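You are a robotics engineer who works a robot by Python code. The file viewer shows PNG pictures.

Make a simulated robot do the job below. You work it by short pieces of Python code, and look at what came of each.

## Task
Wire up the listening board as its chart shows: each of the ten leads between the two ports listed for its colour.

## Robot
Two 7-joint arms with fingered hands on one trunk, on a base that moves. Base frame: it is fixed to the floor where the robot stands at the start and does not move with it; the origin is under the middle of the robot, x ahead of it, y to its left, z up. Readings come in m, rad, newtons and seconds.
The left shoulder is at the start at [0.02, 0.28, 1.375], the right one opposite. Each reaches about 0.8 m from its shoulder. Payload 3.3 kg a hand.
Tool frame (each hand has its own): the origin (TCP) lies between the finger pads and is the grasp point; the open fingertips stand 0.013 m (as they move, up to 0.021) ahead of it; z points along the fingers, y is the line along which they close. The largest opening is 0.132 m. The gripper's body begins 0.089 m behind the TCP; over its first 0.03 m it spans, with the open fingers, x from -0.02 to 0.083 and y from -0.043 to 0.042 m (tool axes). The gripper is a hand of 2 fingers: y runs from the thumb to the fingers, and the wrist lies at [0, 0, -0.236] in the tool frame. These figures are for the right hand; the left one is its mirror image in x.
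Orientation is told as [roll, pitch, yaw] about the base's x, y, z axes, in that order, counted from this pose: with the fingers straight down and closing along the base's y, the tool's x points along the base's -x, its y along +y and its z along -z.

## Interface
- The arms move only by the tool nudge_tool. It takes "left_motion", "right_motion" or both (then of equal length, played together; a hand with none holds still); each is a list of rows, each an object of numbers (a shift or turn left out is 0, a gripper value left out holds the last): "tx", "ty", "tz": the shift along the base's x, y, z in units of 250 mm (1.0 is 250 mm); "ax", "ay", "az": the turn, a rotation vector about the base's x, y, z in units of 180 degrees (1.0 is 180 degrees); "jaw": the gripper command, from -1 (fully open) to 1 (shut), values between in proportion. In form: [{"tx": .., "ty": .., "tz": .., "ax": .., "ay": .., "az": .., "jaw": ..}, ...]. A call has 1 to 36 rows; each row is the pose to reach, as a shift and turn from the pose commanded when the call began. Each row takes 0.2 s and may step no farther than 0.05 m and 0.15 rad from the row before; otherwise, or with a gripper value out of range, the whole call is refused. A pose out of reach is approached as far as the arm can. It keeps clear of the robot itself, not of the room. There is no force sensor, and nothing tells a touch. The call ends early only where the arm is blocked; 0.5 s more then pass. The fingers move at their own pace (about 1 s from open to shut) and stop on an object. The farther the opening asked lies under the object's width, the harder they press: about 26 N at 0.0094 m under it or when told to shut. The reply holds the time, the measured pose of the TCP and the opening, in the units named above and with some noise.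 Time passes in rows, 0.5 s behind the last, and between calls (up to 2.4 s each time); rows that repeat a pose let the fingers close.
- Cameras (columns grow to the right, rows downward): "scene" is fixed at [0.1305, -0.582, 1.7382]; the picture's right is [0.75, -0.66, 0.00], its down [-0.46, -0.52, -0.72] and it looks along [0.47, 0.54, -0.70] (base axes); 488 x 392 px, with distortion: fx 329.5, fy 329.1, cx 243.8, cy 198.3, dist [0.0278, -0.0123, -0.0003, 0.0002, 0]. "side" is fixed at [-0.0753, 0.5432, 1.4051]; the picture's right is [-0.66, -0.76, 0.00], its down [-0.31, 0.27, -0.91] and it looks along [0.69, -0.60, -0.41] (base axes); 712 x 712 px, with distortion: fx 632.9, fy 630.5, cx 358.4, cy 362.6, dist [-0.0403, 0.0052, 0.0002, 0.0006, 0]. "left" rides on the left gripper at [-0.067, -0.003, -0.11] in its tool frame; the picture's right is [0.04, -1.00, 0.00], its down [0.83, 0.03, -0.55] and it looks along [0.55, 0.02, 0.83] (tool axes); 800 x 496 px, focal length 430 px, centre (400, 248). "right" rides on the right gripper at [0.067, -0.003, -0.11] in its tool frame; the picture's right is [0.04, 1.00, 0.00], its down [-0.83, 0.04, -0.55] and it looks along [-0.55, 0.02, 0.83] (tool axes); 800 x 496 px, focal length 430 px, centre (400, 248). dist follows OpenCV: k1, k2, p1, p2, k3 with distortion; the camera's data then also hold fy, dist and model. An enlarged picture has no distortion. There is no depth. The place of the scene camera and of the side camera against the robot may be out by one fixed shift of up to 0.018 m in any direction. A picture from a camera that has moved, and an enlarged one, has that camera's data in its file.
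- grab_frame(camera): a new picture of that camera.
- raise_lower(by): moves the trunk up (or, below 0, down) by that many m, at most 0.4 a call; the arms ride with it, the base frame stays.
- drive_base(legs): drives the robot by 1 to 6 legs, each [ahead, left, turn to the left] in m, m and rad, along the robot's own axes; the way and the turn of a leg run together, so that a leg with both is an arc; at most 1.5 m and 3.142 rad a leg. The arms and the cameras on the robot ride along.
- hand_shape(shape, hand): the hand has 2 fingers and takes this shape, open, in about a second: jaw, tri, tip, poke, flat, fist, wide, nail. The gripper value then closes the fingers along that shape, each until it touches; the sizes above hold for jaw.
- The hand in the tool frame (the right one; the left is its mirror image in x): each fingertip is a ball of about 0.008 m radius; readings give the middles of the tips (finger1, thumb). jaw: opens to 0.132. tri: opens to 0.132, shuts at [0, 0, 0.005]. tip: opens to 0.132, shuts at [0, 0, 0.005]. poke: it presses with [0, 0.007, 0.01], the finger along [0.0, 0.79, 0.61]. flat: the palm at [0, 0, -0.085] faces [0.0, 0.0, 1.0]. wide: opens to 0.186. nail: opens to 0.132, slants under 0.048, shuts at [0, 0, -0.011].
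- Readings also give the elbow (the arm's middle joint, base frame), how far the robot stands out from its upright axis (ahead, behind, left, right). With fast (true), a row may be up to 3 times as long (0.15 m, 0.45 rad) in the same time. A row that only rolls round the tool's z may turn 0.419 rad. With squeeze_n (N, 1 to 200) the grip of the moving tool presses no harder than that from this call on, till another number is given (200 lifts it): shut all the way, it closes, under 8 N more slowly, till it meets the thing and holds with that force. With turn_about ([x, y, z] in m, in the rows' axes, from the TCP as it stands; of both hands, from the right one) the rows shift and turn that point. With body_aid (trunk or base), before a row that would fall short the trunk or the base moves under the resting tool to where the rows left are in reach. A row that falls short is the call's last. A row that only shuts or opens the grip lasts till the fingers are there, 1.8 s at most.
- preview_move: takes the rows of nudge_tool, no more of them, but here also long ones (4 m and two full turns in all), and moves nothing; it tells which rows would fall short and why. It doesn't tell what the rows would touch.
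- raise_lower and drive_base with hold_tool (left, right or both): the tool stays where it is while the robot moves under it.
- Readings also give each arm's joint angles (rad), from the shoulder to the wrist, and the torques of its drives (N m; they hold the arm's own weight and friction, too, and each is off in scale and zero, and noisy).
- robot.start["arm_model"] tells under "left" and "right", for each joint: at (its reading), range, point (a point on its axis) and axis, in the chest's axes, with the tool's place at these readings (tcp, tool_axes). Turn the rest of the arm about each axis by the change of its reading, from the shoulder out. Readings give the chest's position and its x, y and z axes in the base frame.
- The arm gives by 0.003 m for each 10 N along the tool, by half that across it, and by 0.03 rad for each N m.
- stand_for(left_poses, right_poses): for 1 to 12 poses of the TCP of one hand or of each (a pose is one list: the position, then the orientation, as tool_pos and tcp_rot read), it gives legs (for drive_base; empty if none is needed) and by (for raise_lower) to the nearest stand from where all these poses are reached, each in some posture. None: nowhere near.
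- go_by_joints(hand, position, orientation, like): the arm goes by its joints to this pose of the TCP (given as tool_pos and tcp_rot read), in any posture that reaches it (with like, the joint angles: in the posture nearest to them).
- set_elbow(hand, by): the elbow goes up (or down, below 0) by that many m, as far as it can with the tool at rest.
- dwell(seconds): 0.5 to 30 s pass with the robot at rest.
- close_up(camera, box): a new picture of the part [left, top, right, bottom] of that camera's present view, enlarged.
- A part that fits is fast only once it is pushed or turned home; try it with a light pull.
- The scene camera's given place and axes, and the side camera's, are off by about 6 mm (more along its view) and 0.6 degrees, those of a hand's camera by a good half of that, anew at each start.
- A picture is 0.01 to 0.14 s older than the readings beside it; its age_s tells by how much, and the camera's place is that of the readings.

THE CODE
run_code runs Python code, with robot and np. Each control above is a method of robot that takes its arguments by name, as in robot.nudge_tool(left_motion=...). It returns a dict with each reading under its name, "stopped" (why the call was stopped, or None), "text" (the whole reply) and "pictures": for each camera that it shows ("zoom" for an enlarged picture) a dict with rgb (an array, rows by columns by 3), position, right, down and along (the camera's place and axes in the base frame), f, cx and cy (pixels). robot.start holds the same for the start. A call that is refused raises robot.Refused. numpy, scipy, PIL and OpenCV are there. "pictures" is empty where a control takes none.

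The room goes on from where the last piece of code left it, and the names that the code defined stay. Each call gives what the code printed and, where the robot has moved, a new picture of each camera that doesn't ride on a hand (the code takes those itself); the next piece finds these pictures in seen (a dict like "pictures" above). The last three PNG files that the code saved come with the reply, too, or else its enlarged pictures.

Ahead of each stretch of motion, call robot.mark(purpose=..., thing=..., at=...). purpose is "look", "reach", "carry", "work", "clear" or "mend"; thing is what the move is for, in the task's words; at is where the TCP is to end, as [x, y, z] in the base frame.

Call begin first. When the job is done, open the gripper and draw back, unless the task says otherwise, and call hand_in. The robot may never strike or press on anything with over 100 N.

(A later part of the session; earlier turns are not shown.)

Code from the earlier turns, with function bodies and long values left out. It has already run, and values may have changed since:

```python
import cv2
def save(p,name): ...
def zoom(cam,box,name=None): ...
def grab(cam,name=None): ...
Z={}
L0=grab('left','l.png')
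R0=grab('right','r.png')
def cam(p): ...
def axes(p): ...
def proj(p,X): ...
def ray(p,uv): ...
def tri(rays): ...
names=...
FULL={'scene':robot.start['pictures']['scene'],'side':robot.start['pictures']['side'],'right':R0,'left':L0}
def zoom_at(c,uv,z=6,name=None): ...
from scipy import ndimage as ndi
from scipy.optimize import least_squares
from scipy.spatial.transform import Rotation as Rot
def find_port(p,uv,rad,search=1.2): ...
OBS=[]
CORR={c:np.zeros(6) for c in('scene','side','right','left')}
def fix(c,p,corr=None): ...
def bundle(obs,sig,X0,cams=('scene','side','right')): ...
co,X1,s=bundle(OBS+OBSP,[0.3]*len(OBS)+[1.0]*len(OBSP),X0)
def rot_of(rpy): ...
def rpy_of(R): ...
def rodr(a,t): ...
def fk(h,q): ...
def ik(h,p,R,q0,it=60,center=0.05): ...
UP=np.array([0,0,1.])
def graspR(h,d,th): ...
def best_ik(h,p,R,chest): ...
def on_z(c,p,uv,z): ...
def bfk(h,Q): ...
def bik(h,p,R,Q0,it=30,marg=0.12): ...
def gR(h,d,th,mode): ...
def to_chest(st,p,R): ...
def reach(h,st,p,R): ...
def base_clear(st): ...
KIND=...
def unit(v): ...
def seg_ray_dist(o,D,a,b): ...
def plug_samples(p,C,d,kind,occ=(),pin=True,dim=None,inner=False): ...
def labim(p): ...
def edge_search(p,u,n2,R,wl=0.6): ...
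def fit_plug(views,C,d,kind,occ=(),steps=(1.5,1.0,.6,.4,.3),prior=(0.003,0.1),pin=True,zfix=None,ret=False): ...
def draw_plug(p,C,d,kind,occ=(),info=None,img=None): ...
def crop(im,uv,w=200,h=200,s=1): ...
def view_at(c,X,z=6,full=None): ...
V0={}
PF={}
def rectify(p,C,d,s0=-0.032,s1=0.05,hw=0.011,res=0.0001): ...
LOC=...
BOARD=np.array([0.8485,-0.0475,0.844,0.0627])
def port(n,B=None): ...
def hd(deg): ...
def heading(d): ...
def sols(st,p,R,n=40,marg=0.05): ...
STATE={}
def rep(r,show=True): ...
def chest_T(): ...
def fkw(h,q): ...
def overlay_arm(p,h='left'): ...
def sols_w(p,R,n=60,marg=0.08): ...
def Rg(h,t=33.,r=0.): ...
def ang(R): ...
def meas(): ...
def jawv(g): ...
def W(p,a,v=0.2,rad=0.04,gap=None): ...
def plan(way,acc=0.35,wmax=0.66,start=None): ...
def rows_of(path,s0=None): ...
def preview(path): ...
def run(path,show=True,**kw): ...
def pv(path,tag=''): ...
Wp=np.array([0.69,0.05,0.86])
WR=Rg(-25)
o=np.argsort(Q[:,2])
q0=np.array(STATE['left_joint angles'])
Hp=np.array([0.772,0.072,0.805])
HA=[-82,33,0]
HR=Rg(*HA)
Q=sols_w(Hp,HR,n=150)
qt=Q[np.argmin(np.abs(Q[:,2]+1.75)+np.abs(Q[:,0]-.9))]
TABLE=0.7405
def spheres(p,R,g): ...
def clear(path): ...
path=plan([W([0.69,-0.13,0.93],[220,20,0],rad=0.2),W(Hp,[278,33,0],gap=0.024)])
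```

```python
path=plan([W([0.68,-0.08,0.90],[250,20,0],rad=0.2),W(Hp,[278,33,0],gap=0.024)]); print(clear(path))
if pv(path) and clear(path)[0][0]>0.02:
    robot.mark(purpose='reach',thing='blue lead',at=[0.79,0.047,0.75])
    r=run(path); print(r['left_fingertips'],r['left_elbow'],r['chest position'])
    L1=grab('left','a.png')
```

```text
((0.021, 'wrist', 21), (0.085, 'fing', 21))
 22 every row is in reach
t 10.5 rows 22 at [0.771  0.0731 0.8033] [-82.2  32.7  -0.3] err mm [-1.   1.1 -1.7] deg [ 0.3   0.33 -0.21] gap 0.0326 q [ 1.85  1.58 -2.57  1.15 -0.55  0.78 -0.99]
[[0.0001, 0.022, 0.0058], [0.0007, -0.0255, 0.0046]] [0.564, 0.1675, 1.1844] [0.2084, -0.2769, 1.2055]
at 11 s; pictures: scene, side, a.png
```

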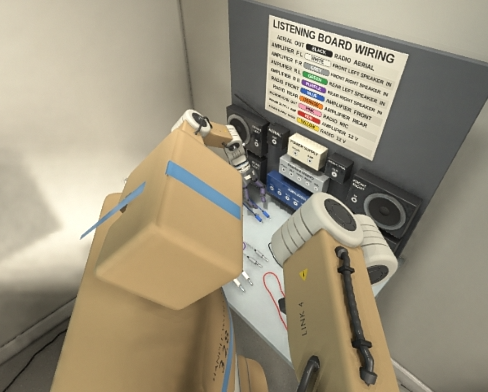

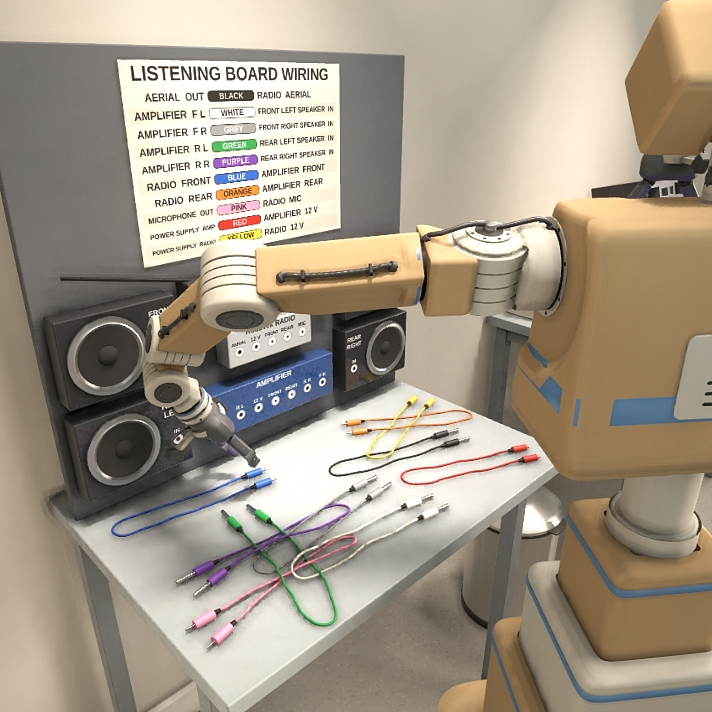

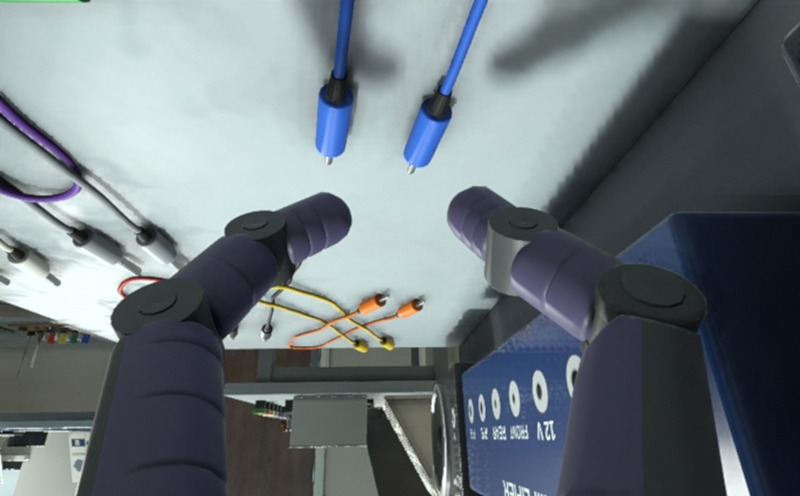

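```python
st=robot.start; Rt=rot_of(st['left_tcp_rot']); pt=np.array(st['left_tool_pos'])
TC_p=Rt.T@(L0['position']-pt); TC_R=axes(L0)@Rt; print(TC_p,TC_R)
Rt=rot_of(st['right_tcp_rot']); pt=np.array(st['right_tool_pos']); print(Rt.T@(R0['position']-pt),axes(R0)@Rt)
def tool_of(p):
    R=axes(p).T@TC_R; return np.array(p['position'])-R@TC_p,R
for q in (L1,grab('left'),grab('left')):
    p,R=tool_of(q); print(p.round(4),ang(R).round(2),q['age_s'])
L2=grab('left','a.png')
b=zoom('left',[270,70,530,270],'b.png')
c=zoom_at('side',(245,460),6,'c.png')
```

```text
[-0.06707493 -0.00273459 -0.10993437] [[ 4.03133985e-02 -9.99186876e-01  6.46049920e-04]
 [ 8.32526960e-01  3.32317555e-02 -5.52986899e-01]
 [ 5.52515783e-01  2.28306352e-02  8.33189697e-01]]
[ 0.06771037 -0.00108967 -0.11033349] [[ 4.20874925e-02  9.99113870e-01 -3.41684483e-04]
 [-8.31965913e-01  3.48570458e-02 -5.53730716e-01]
 [-5.53228129e-01  2.35894072e-02  8.32695729e-01]]
[0.7719 0.0722 0.8028] [-82.17  32.65  -0.13] 0.024
[0.7719 0.0722 0.8028] [-82.17  32.65  -0.13] 0.024
[0.7719 0.0722 0.8028] [-82.17  32.65  -0.13] 0.024
at 11 s; pictures: a.png, b.png, c.png
```

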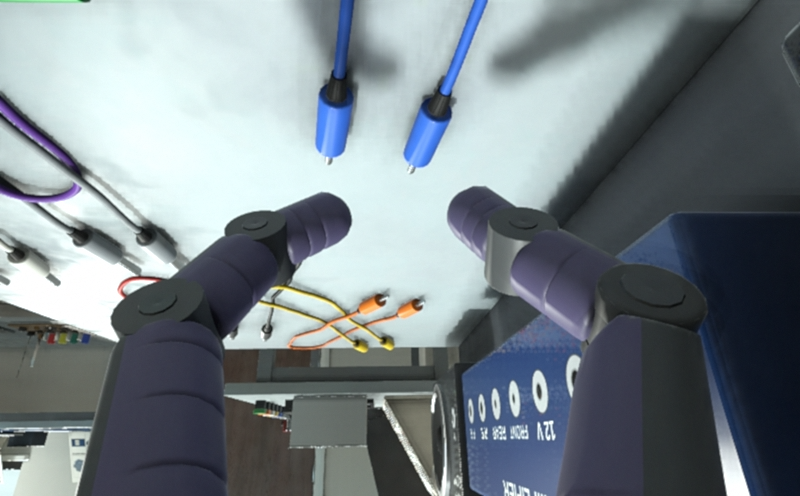

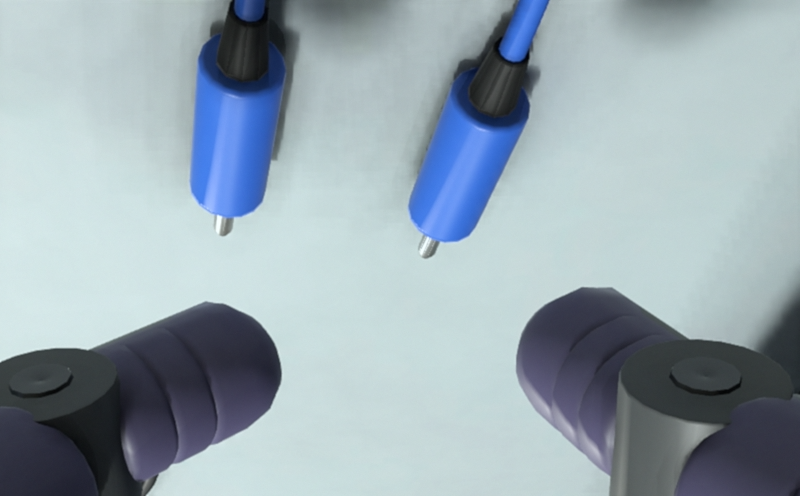

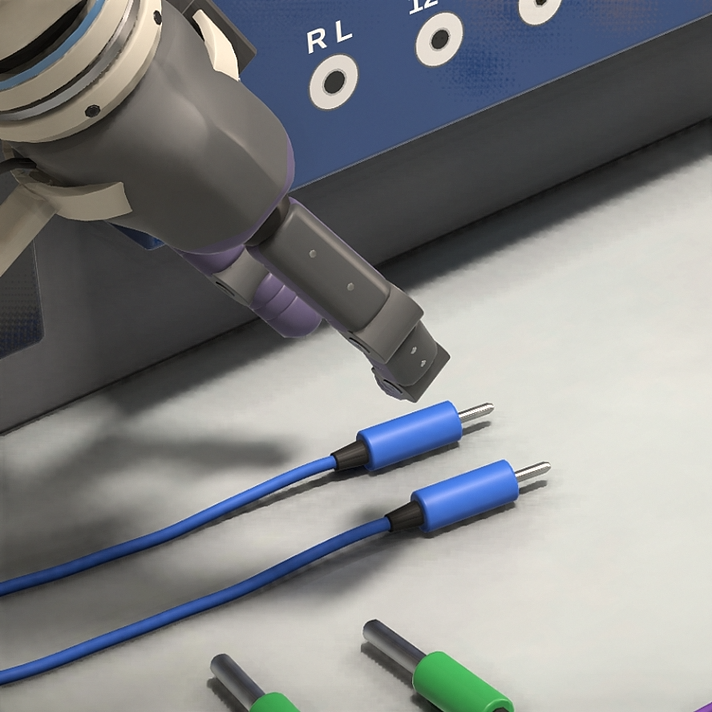

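```python
def in_tool(p):
    t,R=tool_of(p); q=dict(p); q['position']=R.T@(p['position']-t); q['right'],q['down'],q['along']=axes(p)@R; return q
def on_x(q,uv,x):
    o,d=ray(q,uv); return ((o+d*(x-o[0])/d[0])*1000).round(1)
q=in_tool(L2); q0_=in_tool(L0)
for x in(-0.009,-0.011):
    print('gap32',[on_x(q,uv,x) for uv in[(255,225),(523,221),(157,299),(653,289)]])
    print('open',[on_x(q0_,uv,x) for uv in[(120,243),(680,220),(87,325),(698,297)]])
qb=in_tool(b); print([on_x(qb,uv,0) for uv in[(218,366),(580,352),(281,370),(517,360)]])
print(proj(qb,[[0,0.022,0.0058],[0,-0.0255,0.0046]]),qb['f'])
a=zoom('left',[100,160,400,360],'a.png'); a2=zoom('left',[420,160,720,360],'b.png')
c=zoom_at('scene',(252,195),6,'c.png')
```

```text
gap32 [array([-9. , 39.3, -8.6]), array([ -9. , -32.8, -11.4]), array([ -9. ,  51.9, -39. ]), array([ -9. , -52.5, -40.8])]
open [array([ -9. ,  73. , -15.6]), array([ -9. , -72.5, -13.7]), array([ -9. ,  62.6, -46.6]), array([ -9. , -60. , -43.7])]
gap32 [array([-11. ,  37.9, -12.1]), array([-11. , -31.8, -14.8]), array([-11. ,  50. , -41.5]), array([-11. , -50.8, -43.2])]
open [array([-11. ,  70.3, -18.8]), array([-11. , -70.1, -17. ]), array([-11. ,  60.3, -48.7]), array([-11., -58., -46.])]
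[array([ 0. , 23.6, 10.3]), array([  0. , -23.1,  10.6]), array([ 0. , 15.3,  8.6]), array([  0. , -14.9,   9.1])]
[[225.54972809 383.0588045 ]
 [606.20062502 374.74624933]] 1066.1
at 11 s; pictures: a.png, b.png, c.png
```

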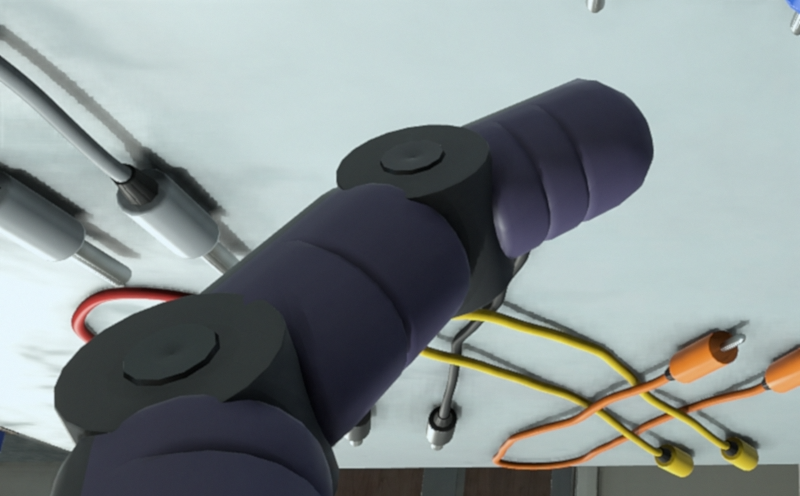

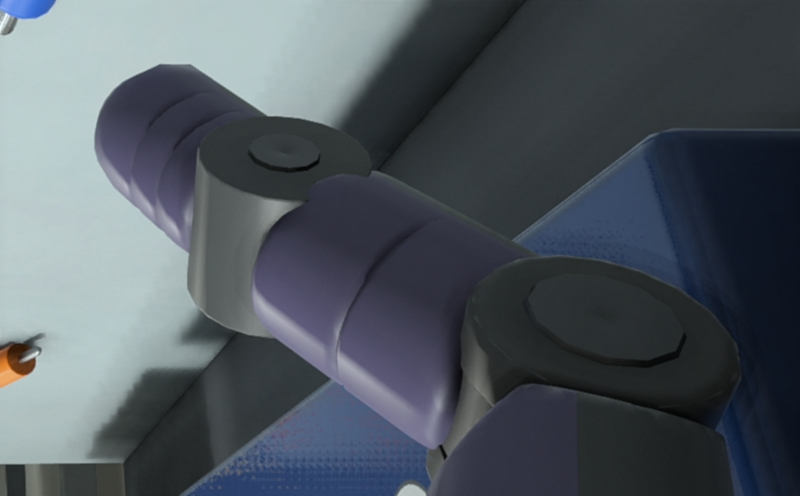

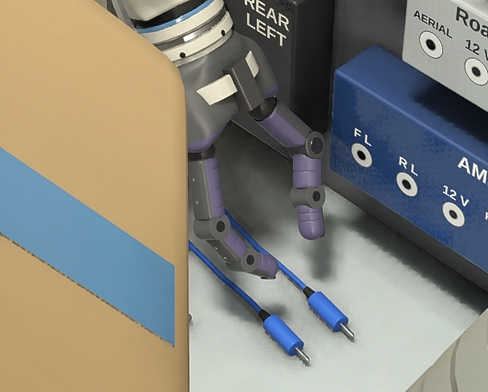

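```python
LV=[fix('left',zoom('left',bx)) for bx in([270,70,530,270],[440,340,640,460],[270,270,450,370],[0,200,200,320])]
LVraw=[cam(v) for v in LV]
# rough look at where things project now (board frame of the first fit, rescaled)
S0=0.9951; c_r=np.array(R0['position'])
def resc(X): return c_r+(X-c_r)*S0
BOARD=np.r_[resc(X1['A_FRONT']),0.0627]; print(BOARD)
PF={n:(resc(C),d) for n,(C,d) in PF.items()}
im=np.ascontiguousarray(L2['rgb']).copy()
for X in [port(n) for n in names[:7]]+[PF[n][0] for n in PF]:
    if (X-L2['position'])@axes(L2)[2]>0.02:
        q=proj(L2,X); cv2.drawMarker(im,(int(q[0]),int(q[1])),(255,0,0),cv2.MARKER_CROSS,10,1)
save(im,'a.png'); save(LV[1],'b.png'); save(LV[2],'c.png')
```

```text
[ 0.84828672 -0.04753685  0.84396104  0.0627    ]
at 11 s; pictures: a.png, b.png, c.png
```

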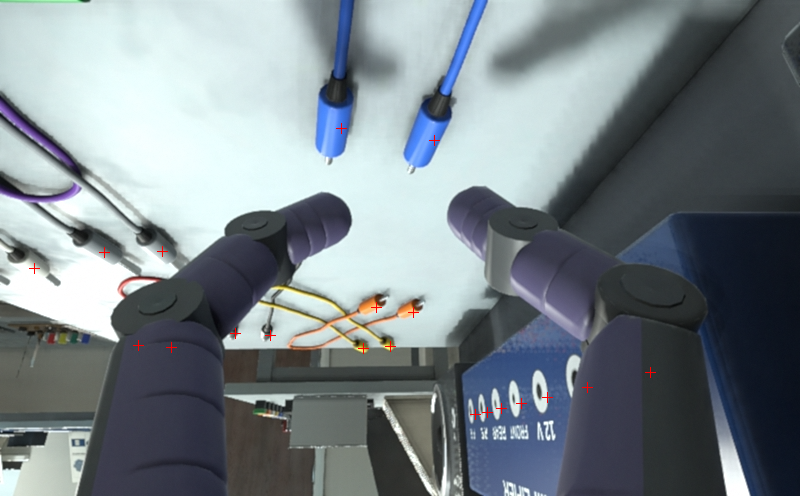

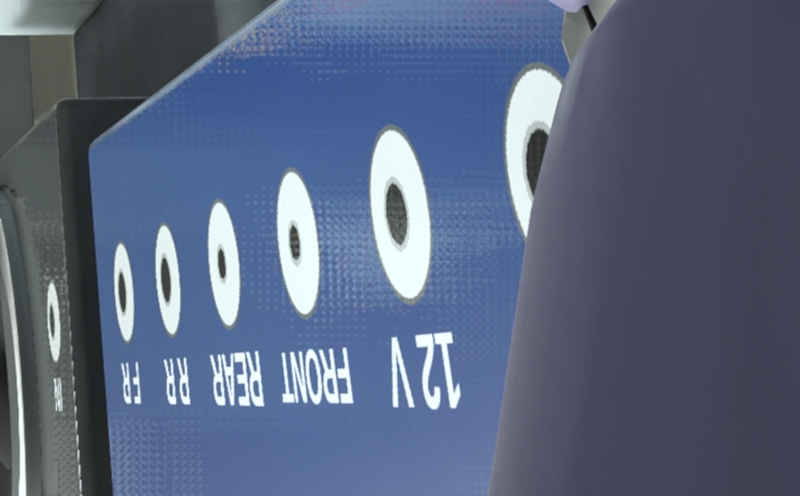

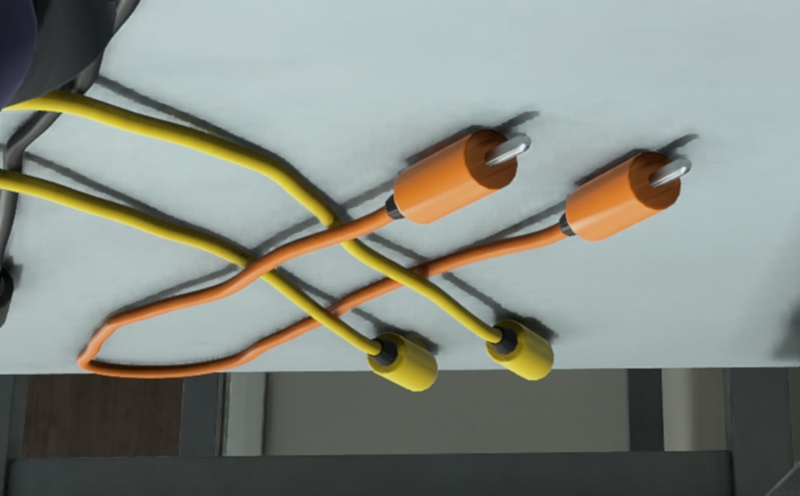

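```python
def dark_centroid(p,uv,w,h):
    g=np.asarray(p['rgb']).astype(float).mean(2); x0,y0=int(uv[0]-w),int(uv[1]-h); c=g[y0:y0+2*h+1,x0:x0+2*w+1]
    m=c<(c.min()+np.percentile(c,90))/2-15; lab,_=ndi.label(m); mm=lab==lab[h,w]; ys,xs=np.nonzero(mm); return np.array([xs.mean()+x0+.5,ys.mean()+y0+.5])
# observations: (camera, raw cam dict, point, uv, sigma, pose id)
OB=[(c,p,n,uv,0.15,0) for c,p,n,uv in OBS]
for n,uv,w,h in[('A_12',(397,214),20,42),('A_FRONT',(294,242),12,28),('A_REAR',(222,264),9,24),('A_RR',(166,279),8,30),('A_FR',(122,292),6,28)]:
    OB.append(('left',LVraw[1],n,dark_centroid(LV[1],uv,w,h),0.5,1)); print(n,OB[-1][3])
def unfix(c,p):
    k=CORR[c]; B=axes(p); A=Rot.from_rotvec(k[3:]).as_matrix()@B; q=cam(p); q.pop('lab',None); q['right'],q['down'],q['along']=A; q['position']=p['position']-k[:3]@A; return q
def centre_obs(c,v,C,d,kind,shift=None,steps=(1.0,.6,.4,.3)):
    if shift is not None:
        o,dd=ray(v,shift); C=o+dd*np.linalg.norm(C-o)
    C2,d2,info=fit_plug([v],C,d,kind,steps=steps,prior=(0.002,0.01)); return proj(v,C2),info['med'][0],C2,d2
for n in PF:
    for c,v in zip(('right','side','scene'),V0[n[:-1]]):
        C=c_r+(PF[n][0]-c_r)/S0
        uv,med,_,_=centre_obs(c,v,C,PF[n][1],KIND[n[:-1]])
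        if n[:-1] not in('white','grey') or c!='scene': OB.append((c,unfix(c,v),n,uv,0.4,0))
ims=[np.ascontiguousarray(v['rgb']).copy() for v in LV]
for n,i,uv in[('blue1',0,(236,128)),('blue2',0,(470,160)),('orange1',2,(455,178)),('orange2',2,(622,197)),('yellow1',2,(402,361)),('yellow2',2,(520,350))]:
    uv2,med,C2,d2=centre_obs('left',LV[i],PF[n][0],PF[n][1],KIND[n[:-1]],uv,steps=(2,1.5,1,.6,.4,.3)); print(n,uv2,med,heading(d2)); OB.append(('left',LVraw[i],n,uv2,0.8,1)); draw_plug(LV[i],C2,d2,KIND[n[:-1]],img=ims[i])
save(ims[0],'a.png');save(ims[2],'b.png')
```

```text
A_12 [396.5        213.72563559]
A_FRONT [294.81660232 243.02123552]
A_REAR [221.82941176 263.94705882]
A_RR [165.81832797 280.02733119]
A_FR [122.3952381  292.62857143]
blue1 [234.38680734 130.21154085] 0.02 -96.73255600707948
blue2 [465.16313507 160.18928898] 0.015 -97.15032553382287
orange1 [454.47295134 177.32318221] 0.029 61.15990466855574
orange2 [621.99787946 197.17538483] 0.022 68.58486762756144
yellow1 [402.92469308 362.10753435] 0.047 -70.19576705140534
yellow2 [520.49079542 350.22768441] 0.028 -70.05727434632831
at 11 s; pictures: a.png, b.png
```

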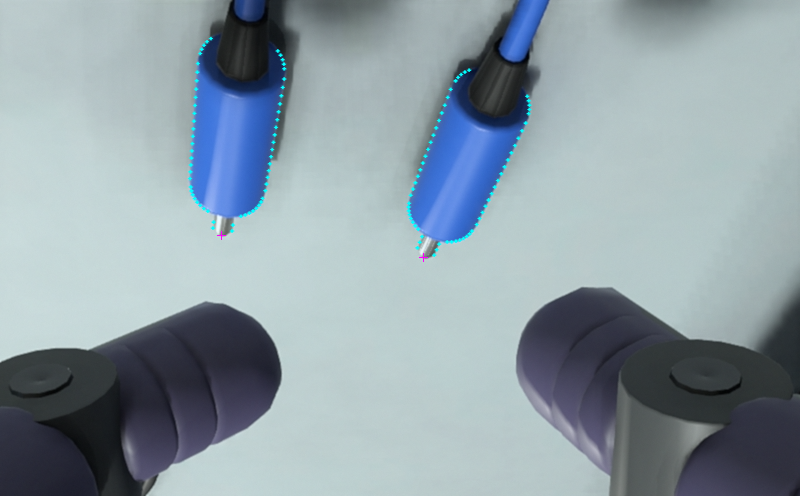

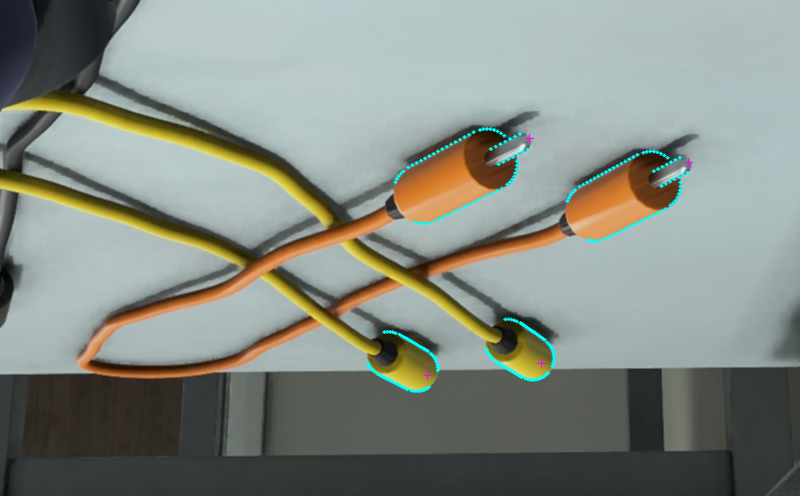

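```python
FULL['right']=grab('right'); FULL['left']=L2
for n in('red1','red2','black1','black2','orange1','orange2'):
    v=view_at('right',PF[n][0],6); uv,med,C2,d2=centre_obs('right',v,PF[n][0],PF[n][1],KIND[n[:-1]],steps=(4,3,2,1.5,1,.6,.4)); print(n,med,((C2-PF[n][0])*1000).round(1))
    if med<0.08: OB.append(('right',unfix('right',v),n,uv,0.5,2))
v=view_at('right',port('S_RR'),6); r=find_port(v,proj(v,port('S_RR')),0.0095*v['f']/0.7); print(r)
if r: OB.append(('right',unfix('right',v),'S_RR',r[0],0.4,2))
CAMS=('scene','side','right','left'); PT={n:PF[n][0].copy() for n in PF}
def calib(show=True):
    global BOARD,TABLE
    pts=sorted({o[2] for o in OB if o[2] not in LOC}); idx={n:i for i,n in enumerate(pts)}
    poses=sorted({(o[0],o[5]) for o in OB if o[0] in('left','right')}); pi={k:i for i,k in enumerate(poses)}
    ci=np.array([CAMS.index(o[0]) for o in OB]); A=np.array([axes(o[1]) for o in OB]); Pp=np.array([o[1]['position'] for o in OB]); F=np.array([o[1]['f'] for o in OB])[:,None]
    Cc=np.array([[o[1]['cx'],o[1]['cy']] for o in OB]); UV=np.array([o[3] for o in OB]); SG=np.array([o[4] for o in OB])[:,None]
    ip=np.array([pi.get((o[0],o[5]),len(poses)) for o in OB]); isp=np.array([o[2] in LOC for o in OB]); loc=np.array([LOC.get(o[2],(0,0)) for o in OB])/1000; ix=np.array([idx.get(o[2],0) for o in OB])
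    x0=np.r_[np.concatenate([CORR[c] for c in CAMS]),np.zeros(3),BOARD,TABLE+.0065,np.concatenate([PT[n] for n in pts]),np.zeros(6*len(poses))]; n0=32+3*len(pts)
    def f(x):
        K=x[:24].reshape(4,6); sh=x[24:27]; B=x[27:31]; X=x[32:n0].reshape(-1,3); E=np.vstack([x[n0:].reshape(-1,6),np.zeros(6)])
        Xw=np.where(isp[:,None],B[:3]+np.c_[-np.sin(B[3])*loc[:,0],np.cos(B[3])*loc[:,0],loc[:,1]],X[ix]); k=K[ci]+E[ip]
        q=np.einsum('nij,nj->ni',A,Xw-Pp)-k[:,:3]; q=Rot.from_rotvec(k[:,3:]).inv().apply(q)
        r=((F*q[:,:2]/q[:,2:]+Cc-UV)/SG).ravel(); out=[r/np.sqrt(np.sqrt(1+r*r/4))]
        for i,c in enumerate(CAMS):
            out+=[(K[i,:3]-axes(FULL[c])@sh)/np.array([.003,.003,.005]),K[i,3:]/0.006] if i<2 else [K[i,:3]/.002,K[i,3:]/0.0035]
        out+=[sh/0.008,(X[:,2]-x[31])/np.array([0.002 if n.startswith('purple1') else 0.0002 for n in pts]),(E[:-1]/np.array([.0002]*3+[.0004]*3)).ravel()]
        return np.concatenate(out)
    s=least_squares(f,x0,x_scale=0.001); x=s.x; sd=np.sqrt(np.diag(np.linalg.inv(s.jac.T@s.jac)))
    for i,c in enumerate(CAMS): CORR[c]=x[6*i:6*i+6].copy()
    BOARD=x[27:31].copy(); TABLE=x[31]-.0065
    for n in pts: PT[n]=x[32:n0].reshape(-1,3)[idx[n]].copy()
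    if show:
        r=s.fun[:2*len(OB)].reshape(-1,2)
        for i,c in enumerate(CAMS): print(c,(CORR[c]*1000).round(1),'sd',(sd[6*i:6*i+6]*1000).round(1),'rms',np.sqrt((r[ci==i]**2).mean()).round(2))
        print('board',BOARD.round(4),(sd[27:31]*1000).round(2),'table',round(TABLE,4),'pose noise',np.abs(x[n0:].reshape(-1,6)*1000).max(0).round(2))
calib(); print(PT['blue2'],PT['blue1'])
def draw_sphere(im,p,c,r,col=(0,255,0)):
    v=unit(c-p['position']); a=unit(np.cross(v,UP)); b=np.cross(v,a); dd=np.linalg.norm(c-p['position'])
    for t in np.linspace(0,2*np.pi,48,endpoint=False):
        q=proj(p,c+r/np.sqrt(1-(r/dd)**2)*(np.cos(t)*a+np.sin(t)*b)); cv2.circle(im,(int(q[0]*16-8),int(q[1]*16-8)),12,col,-1,cv2.LINE_AA,4)
pT,RT=tool_of(L2); tips=[pT+RT@np.array(t) for t in STATE['left_fingertips']]
out=[]
for c,z,s_ in(('left',3,1),('side',6,2.5),('scene',6,3.5)):
    v=view_at(c,(tips[0]+tips[1])/2,z); uv=proj(v,(tips[0]+tips[1])/2)
    v2=dict(v); w,h=800,400; M=np.array([[s_,0,w/2-s_*uv[0]],[0,s_,h/2-s_*uv[1]]]); im=cv2.warpAffine(np.ascontiguousarray(v['rgb']),M+np.array([[0,0,(s_-1)/2]]*2),(w,h),flags=cv2.INTER_CUBIC)
    v2['f']=v['f']*s_; v2['cx']=v['cx']*s_+M[0,2]; v2['cy']=v['cy']*s_+M[1,2]
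    for t in tips: draw_sphere(im,v2,t,.008)
    out.append(im)
save(np.vstack(out),'a.png')
```

```text
red1 0.017 [-0.1 -2.6 -3.3]
red2 0.014 [  5.1  -1.6 -16.7]
black1 0.014 [ 2.9 -1.2 -7.6]
black2 0.019 [ 3.1 -1.4 -7.2]
orange1 0.029 [ 5.9  0.9 -9.2]
orange2 0.026 [ 11.6   3.2 -14.9]
(array([506.67633975, 248.56755866]), np.float64(21.904582887571017))
scene [-4.3  5.8 -3.7 -6.6 -4.5  2.9] sd [0.7 1.2 1.1 0.3 0.9 0.9] rms 0.53
side [ 7.2 -6.2  0.1 -1.4 -2.4 -5.4] sd [0.9 1.4 1.1 0.2 1.1 0.5] rms 0.56
right [-1.  -3.6 -1.1 -2.8 -0.9  0.1] sd [0.8 1.  1.2 0.4 0.8 1. ] rms 0.41
left [-1.1  1.4  0.7 -1.8  1.1 -3. ] sd [0.9 1.4 1.4 0.6 1.2 1.1] rms 0.27
board [ 0.8441 -0.0491  0.8426  0.0622] [0.74 1.38 1.4  1.2 ] table 0.7397 pose noise [0.08 0.02 0.09 0.09 0.18 0.32]
[0.78567382 0.04437052 0.74616895] [0.74782873 0.04866446 0.746204  ]
at 11 s; pictures: a.png
```

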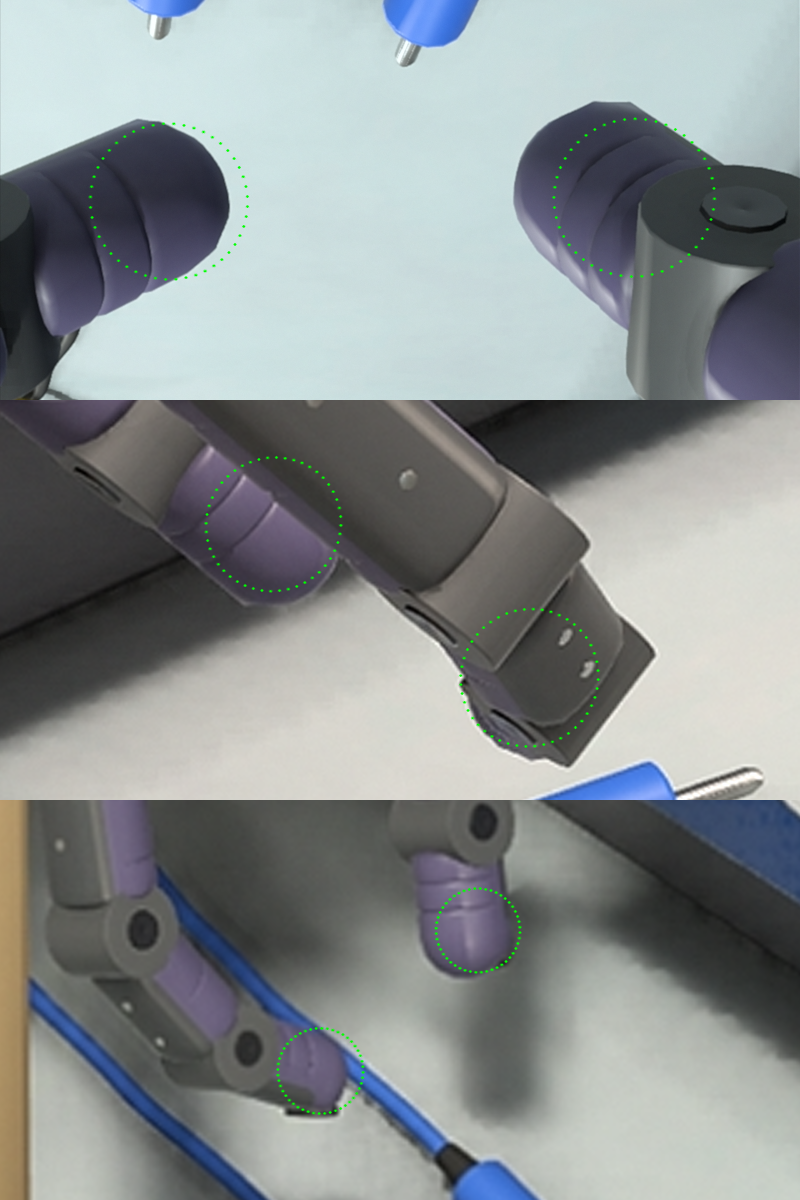

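```python
r=rep(robot.dwell(seconds=0.5)); print(r['left_fingertips'])
L3=grab('left'); p,R=tool_of(L3); print(p.round(4),ang(R).round(2))
pT,RT=p,R; tips=[pT+RT@np.array(t) for t in STATE['left_fingertips']]
def magn(v,uv,s_,w=800,h=400):
    v2=cam(v); v2.pop('lab',None); M=np.array([[s_,0,w/2-s_*uv[0]],[0,s_,h/2-s_*uv[1]]]); v2['rgb']=cv2.warpAffine(np.ascontiguousarray(v['rgb']),M+np.array([[0,0,(s_-1)/2]]*2),(w,h),flags=cv2.INTER_CUBIC)
    v2['f']=v['f']*s_; v2['cx']=v['cx']*s_+M[0,2]; v2['cy']=v['cy']*s_+M[1,2]; return v2
FULL['left']=L3; FV={}; out=[]
for c,z,s_ in(('left',2.4,1),('side',6,2.5),('scene',6,3.5)):
    v=view_at(c,(tips[0]+tips[1])/2,z); v2=magn(v,proj(v,(tips[0]+tips[1])/2),s_); FV[c]=v2
    im=(255*(v2['rgb']/255)**0.7).astype(np.uint8)
    for t in tips: draw_sphere(im,v2,t,.008)
    out.append(im)
save(np.vstack(out),'a.png')
```

```text
t 11.1 stop None L [0.7722, 0.0722, 0.8047] [0.004, 0.57, 1.708] gap 0.0195 q [1.85, 1.585, -2.573, 1.152, -0.555, 0.78, -0.988]
[[0.0003, 0.0107, 0.0021], [-0.0003, -0.016, 0.0026]]
[0.7721 0.0718 0.8029] [-82.18  32.64  -0.1 ]
at 11 s; pictures: scene, side, a.png
```

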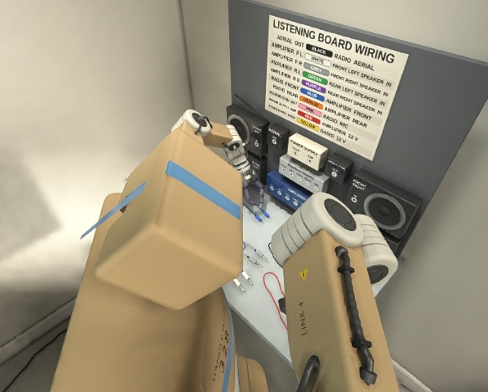

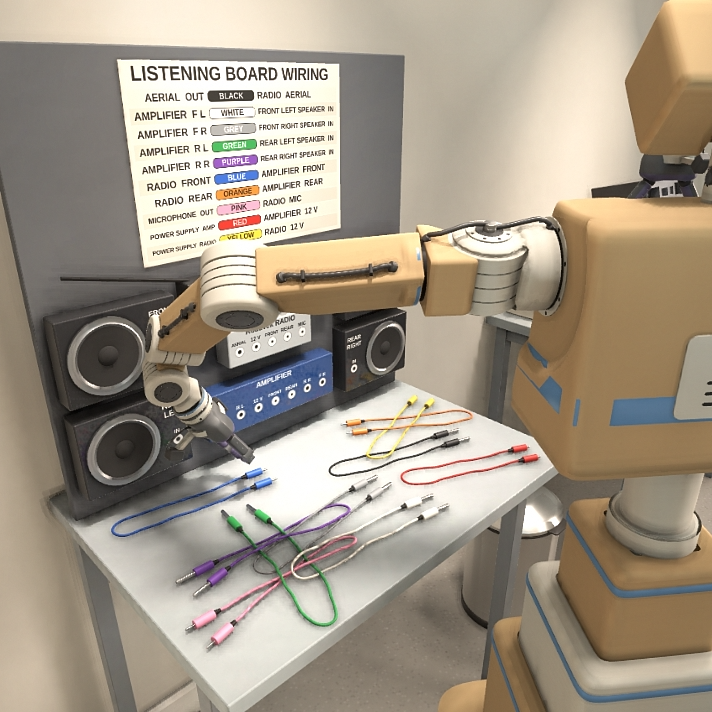

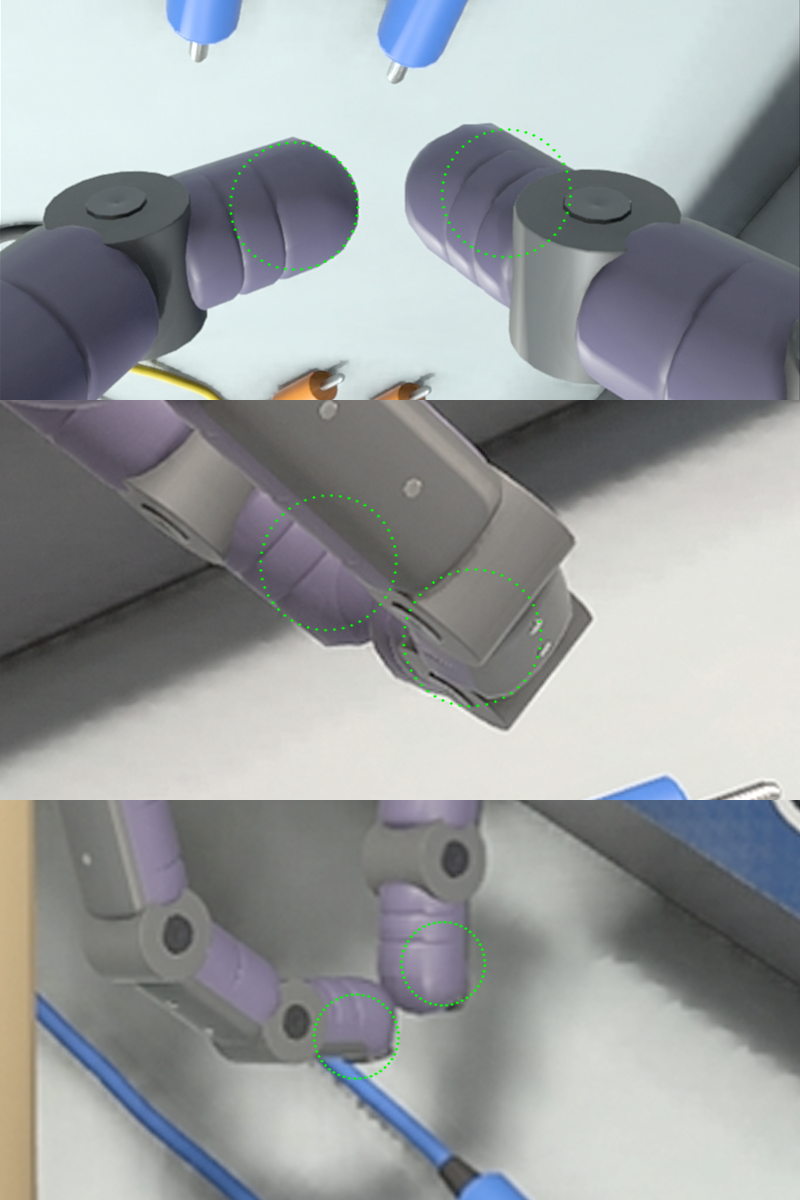

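```python
r=rep(robot.dwell(seconds=1.5)); print(r['text'][:420])
L3=grab('left'); p,R=tool_of(L3); print(p.round(4),ang(R).round(2))
pT,RT=p,R; tips=[pT+RT@np.array(t) for t in STATE['left_fingertips']]
def show_tips(name='a.png'):
    out=[]
    for c,z,s_ in(('left',2.4,1),('side',6,2.5),('scene',6,3.5)):
        v=view_at(c,(tips[0]+tips[1])/2,z); v2=magn(v,proj(v,(tips[0]+tips[1])/2),s_); FV[c]=v2
        im=(255*(v2['rgb']/255)**0.7).astype(np.uint8)
        for t in tips: draw_sphere(im,v2,t,.008)
        out.append(im)
    save(np.vstack(out),name)
FULL['left']=L3; show_tips(); print(rows_of(path[-2:]))
```

```text
t 12.6 stop None L [0.7723, 0.0722, 0.8047] [0.004, 0.57, 1.708] gap 0.0234 q [1.85, 1.585, -2.573, 1.152, -0.555, 0.78, -0.988]
clock: 12.6
left_tool_pos: [0.7723, 0.0722, 0.8047]
left_tcp_rot: [0.004, 0.57, 1.708]
left_finger_gap: 0.0234
left_shape: jaw
left_fingertips: [[0.0001, 0.0189, 0.005], [0.0004, -0.0202, 0.0053]]
left_joint angles: [1.85, 1.585, -2.573, 1.152, -0.555, 0.78, -0.988]
left_joint torques: [2.84, -3.22, 4.43, -1.74, 0.29, 0.26, -0.09]
left_elbow: [0.564, 0.1675, 1.1844]
right_tool_pos: [0.3786, -0.4973, 1.1821]
right_tcp
[0.7721 0.0718 0.8029] [-82.18  32.64  -0.09]
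[{'tx': -0.014945190668610664, 'ty': -0.02469205414813913, 'tz': 0.015432533842586693, 'ax': 0.002908494787406014, 'ay': 0.00037937017558906853, 'az': -0.006317366813949715, 'jaw': 0.5699077490032141}, {'tx': 0.0, 'ty': 0.0, 'tz': 0.0, 'ax': 0.0, 'ay': 0.0, 'az': 0.0, 'jaw': 0.6363636363636364}]
at 13 s; pictures: scene, side, a.png
```

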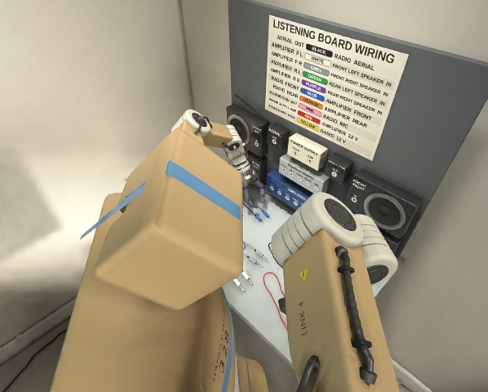

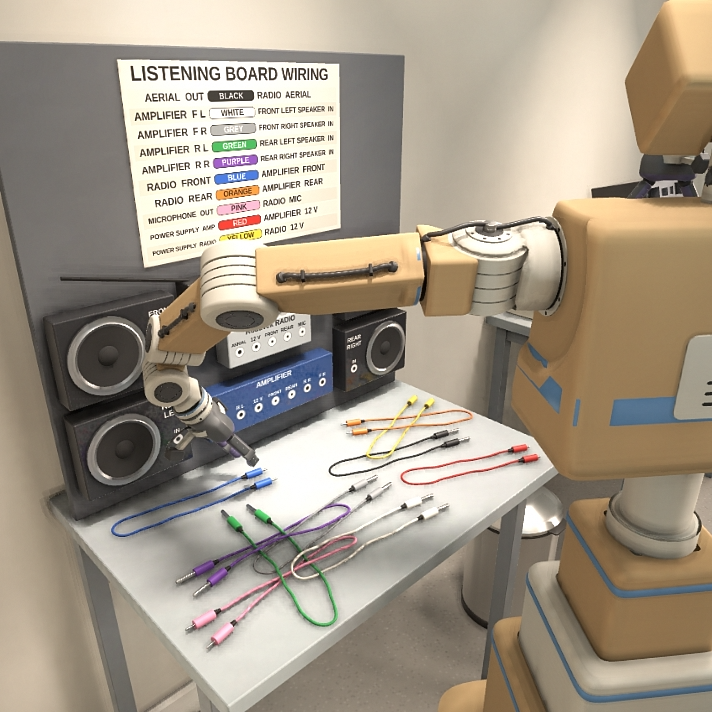

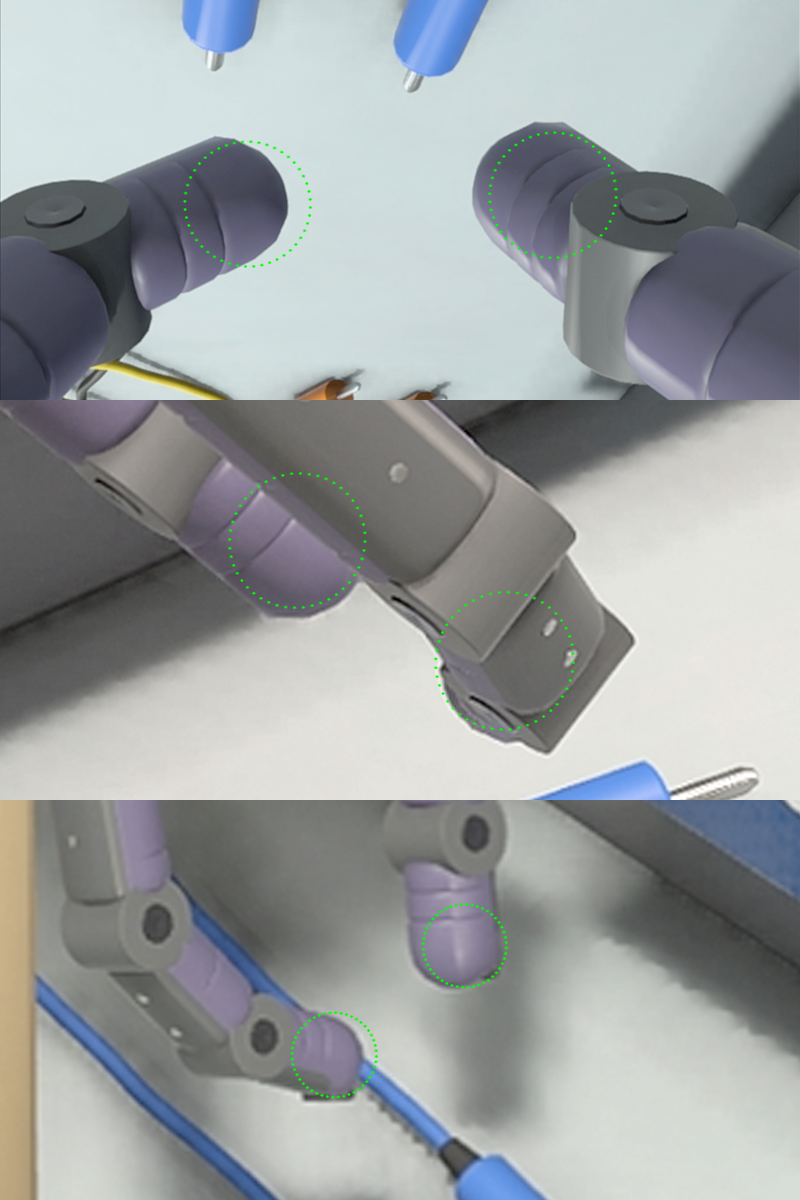

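```python
FIXPT={'tipF':tips[0].copy(),'tipT':tips[1].copy()}
for c,n,uv,sg in[('left','tipF',(226,203),4),('left','tipT',(535,191),4),('scene','tipF',(322,254),5),('scene','tipT',(457,147),5),('side','tipT',(296,149),8)]:
    OB.append((c,unfix(c,FV[c]),n,np.array(uv,float),sg,1))
FVraw={c:unfix(c,FV[c]) for c in FV}
def calib(show=True):
    global BOARD,TABLE
    pts=sorted({o[2] for o in OB if o[2] not in LOC}); idx={n:i for i,n in enumerate(pts)}
    poses=sorted({(o[0],o[5]) for o in OB if o[0] in('left','right')}); pi={k:i for i,k in enumerate(poses)}
    ci=np.array([CAMS.index(o[0]) for o in OB]); A=np.array([axes(o[1]) for o in OB]); Pp=np.array([o[1]['position'] for o in OB]); F=np.array([o[1]['f'] for o in OB])[:,None]
    Cc=np.array([[o[1]['cx'],o[1]['cy']] for o in OB]); UV=np.array([o[3] for o in OB]); SG=np.array([o[4] for o in OB])[:,None]
    ip=np.array([len(poses) if o[2] in FIXPT else pi.get((o[0],o[5]),len(poses)) for o in OB]); isp=np.array([o[2] in LOC for o in OB]); loc=np.array([LOC.get(o[2],(0,0)) for o in OB])/1000; ix=np.array([idx.get(o[2],0) for o in OB])
    x0=np.r_[np.concatenate([CORR[c] for c in CAMS]),np.zeros(3),BOARD,TABLE+.0065,np.concatenate([FIXPT[n] if n in FIXPT else PT[n] for n in pts]),np.zeros(6*len(poses))]; n0=32+3*len(pts)
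    fx=np.array([n in FIXPT for n in pts]); FX=np.array([FIXPT[n] for n in pts if n in FIXPT])
    psig=np.array([[.0002]*3+[.0004]*3 if k[0]=='left' else [.001]*3+[.002]*3 for k in poses])
    def f(x):
        K=x[:24].reshape(4,6); sh=x[24:27]; B=x[27:31]; X=x[32:n0].reshape(-1,3); E=np.vstack([x[n0:].reshape(-1,6),np.zeros(6)])
        Xw=np.where(isp[:,None],B[:3]+np.c_[-np.sin(B[3])*loc[:,0],np.cos(B[3])*loc[:,0],loc[:,1]],X[ix]); k=K[ci]+E[ip]
        q=np.einsum('nij,nj->ni',A,Xw-Pp)-k[:,:3]; q=Rot.from_rotvec(k[:,3:]).inv().apply(q)
        r=((F*q[:,:2]/q[:,2:]+Cc-UV)/SG).ravel(); out=[r/np.sqrt(np.sqrt(1+r*r/4))]
        for i,c in enumerate(CAMS):
            out+=[(K[i,:3]-axes(FULL[c])@sh)/np.array([.003,.003,.005]),K[i,3:]/0.006] if i<2 else [K[i,:3]/.002,K[i,3:]/0.0035]
        out+=[sh/0.008,((X[:,2]-x[31])/np.array([0.002 if n.startswith('purple1') else 0.0002 for n in pts]))[~fx],((X[fx]-FX)/0.0002).ravel(),(E[:-1]/psig).ravel()]
        return np.concatenate(out)
    s=least_squares(f,x0,x_scale=0.001); x=s.x; sd=np.sqrt(np.diag(np.linalg.inv(s.jac.T@s.jac)))
    for i,c in enumerate(CAMS): CORR[c]=x[6*i:6*i+6].copy()
    BOARD=x[27:31].copy(); TABLE=x[31]-.0065
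    for n in pts: PT[n]=x[32:n0].reshape(-1,3)[idx[n]].copy()
    if show:
        r=s.fun[:2*len(OB)].reshape(-1,2)
        for i,c in enumerate(CAMS): print(c,(CORR[c]*1000).round(1),'sd',(sd[6*i:6*i+6]*1000).round(1),'rms',np.sqrt((r[ci==i]**2).mean()).round(2))
        print('board',BOARD.round(4),(sd[27:31]*1000).round(2),'table',round(TABLE,4))
    return dict(zip(poses,(x[n0:].reshape(-1,6)*1000).round(2)))
print(calib()); print(PT['blue2'],PT['blue1'])
def tl(X): return ((X-pT)@RT*1000).round(1)
F_={c:fix(c,FVraw[c]) for c in FVraw}
for o in OB[-5:]: print(o[0],o[2],(proj(fix(o[0],o[1]),FIXPT[o[2]])-o[3]).round(1))
# nail corners of finger1
for nm,rs in(('near(-x) corner',[('side',(548,352)),('left',(217,138)),('scene',(304,300))]),('far(+x) corner',[('side',(635,241)),('scene',(353,300))]),('far cap',[('scene',(263,238))])):
    if len(rs)>1: X,e=tri([ray(F_[c],uv) for c,uv in rs]); print(nm,tl(X),np.round(np.array(e)*1000,1))
for nm,rs in(('F distal knuckle',((55,210),(263,238))),('T distal knuckle',((653,207),(476,33)))):
    def f(v): return np.r_[proj(F_['left'],pT+RT@[v[0]-v[3],v[1],v[2]])-rs[0],proj(F_['scene'],pT+RT@[v[0]+v[3],v[1],v[2]])-rs[1]]
    print(nm,(least_squares(f,[0,0,0,.01]).x*1000).round(1))
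```

```text
scene [-2.6  5.4 -2.9 -6.6 -4.   3.4] sd [1.3 0.6 0.4 0.3 1.  1. ] rms 0.53
side [ 5.7 -6.9  2.2 -1.4 -1.8 -5.2] sd [1.3 0.5 0.6 0.2 1.2 0.6] rms 0.56
right [-0.9 -1.8  0.2 -2.4 -1.1  0.7] sd [0.9 0.9 0.9 1.4 1.5 1.6] rms 0.4
left [ 1.3  1.6  1.9 -1.8  0.6 -2.7] sd [0.4 0.4 0.6 0.6 1.4 1.1] rms 0.31
board [ 0.8464 -0.05    0.8423  0.0615] [0.41 0.57 0.45 1.37] table 0.7394
{('left', 1): array([-0.05, -0.01,  0.01, -0.01, -0.03, -0.04]), ('right', 0): array([-0.76, -0.16,  0.21, -0.57, -0.36, -0.33]), ('right', 2): array([ 0.54, -0.29, -0.15, -0.21, -0.01,  0.54])}
[0.78801121 0.04349595 0.7458984 ] [0.75017118 0.04781257 0.74593204]
left tipF [ 3.  -0.7]
left tipT [0.7 2.4]
scene tipF [0.1 3.4]
scene tipT [-4.2  1.2]
side tipT [5.1 0.2]
near(-x) corner [-4.9 22.4 13.3] [1.5 1.4 1.4]
far(+x) corner [11.7 25.8 10.7] [0.8 0.8]
F distal knuckle [  0.   35.3 -10.2   8.3]
T distal knuckle [  0.4 -29.8 -14.8   9.3]
at 13 s; pictures: none, as the robot has not moved
```

```python
def bframe():
    n=hd(np.degrees(BOARD[3])); return BOARD[:3],np.array([n,np.cross(UP,n),UP])
def on_face(c,p,uv,off=0):
    o,d=ray(fix(c,p),np.array(uv)+.5); b,M=bframe(); X=o+d*((b-o)@M[0]+off)/(d@M[0]); return ((X-b)@M.T*1000).round(1)
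for nm,uv in[('amp BL',(193,624)),('amp TL',(177,491)),('amp BR',(577,462)),('radio BL',(256,390)),('radio TR',(508,198)),('RL BR',(137,679)),('RL TR',(112,452)),('FL BR',(103,409)),('RR BL',(612,463)),('aer BL',(137,252))]: print(nm,on_face('side',Z['sp'],uv))
L3=grab('left','a.png'); qL=fix('left',L3); qL['position']=RT.T@(qL['position']-pT); qL['right'],qL['down'],qL['along']=axes(fix('left',L3))@RT
a=zoom_at('scene',(252,185),6,'b.png')
```

```text
amp BL [  0.  148.9 -31.2]
amp TL [  0.  150.   55.1]
amp BR [   0.  -147.5  -31.1]
radio BL [-0.  94.1 99. ]
radio TR [ -0.  -94.2 167.9]
RL BR [ -0.  187.6 -51. ]
RL TR [  0.  186.   91.7]
FL BR [ -0.  188.1 117.9]
RR BL [  -0.  -179.4  -43. ]
aer BL [ -0.  158.2 198.8]
at 13 s; pictures: a.png, b.png
```

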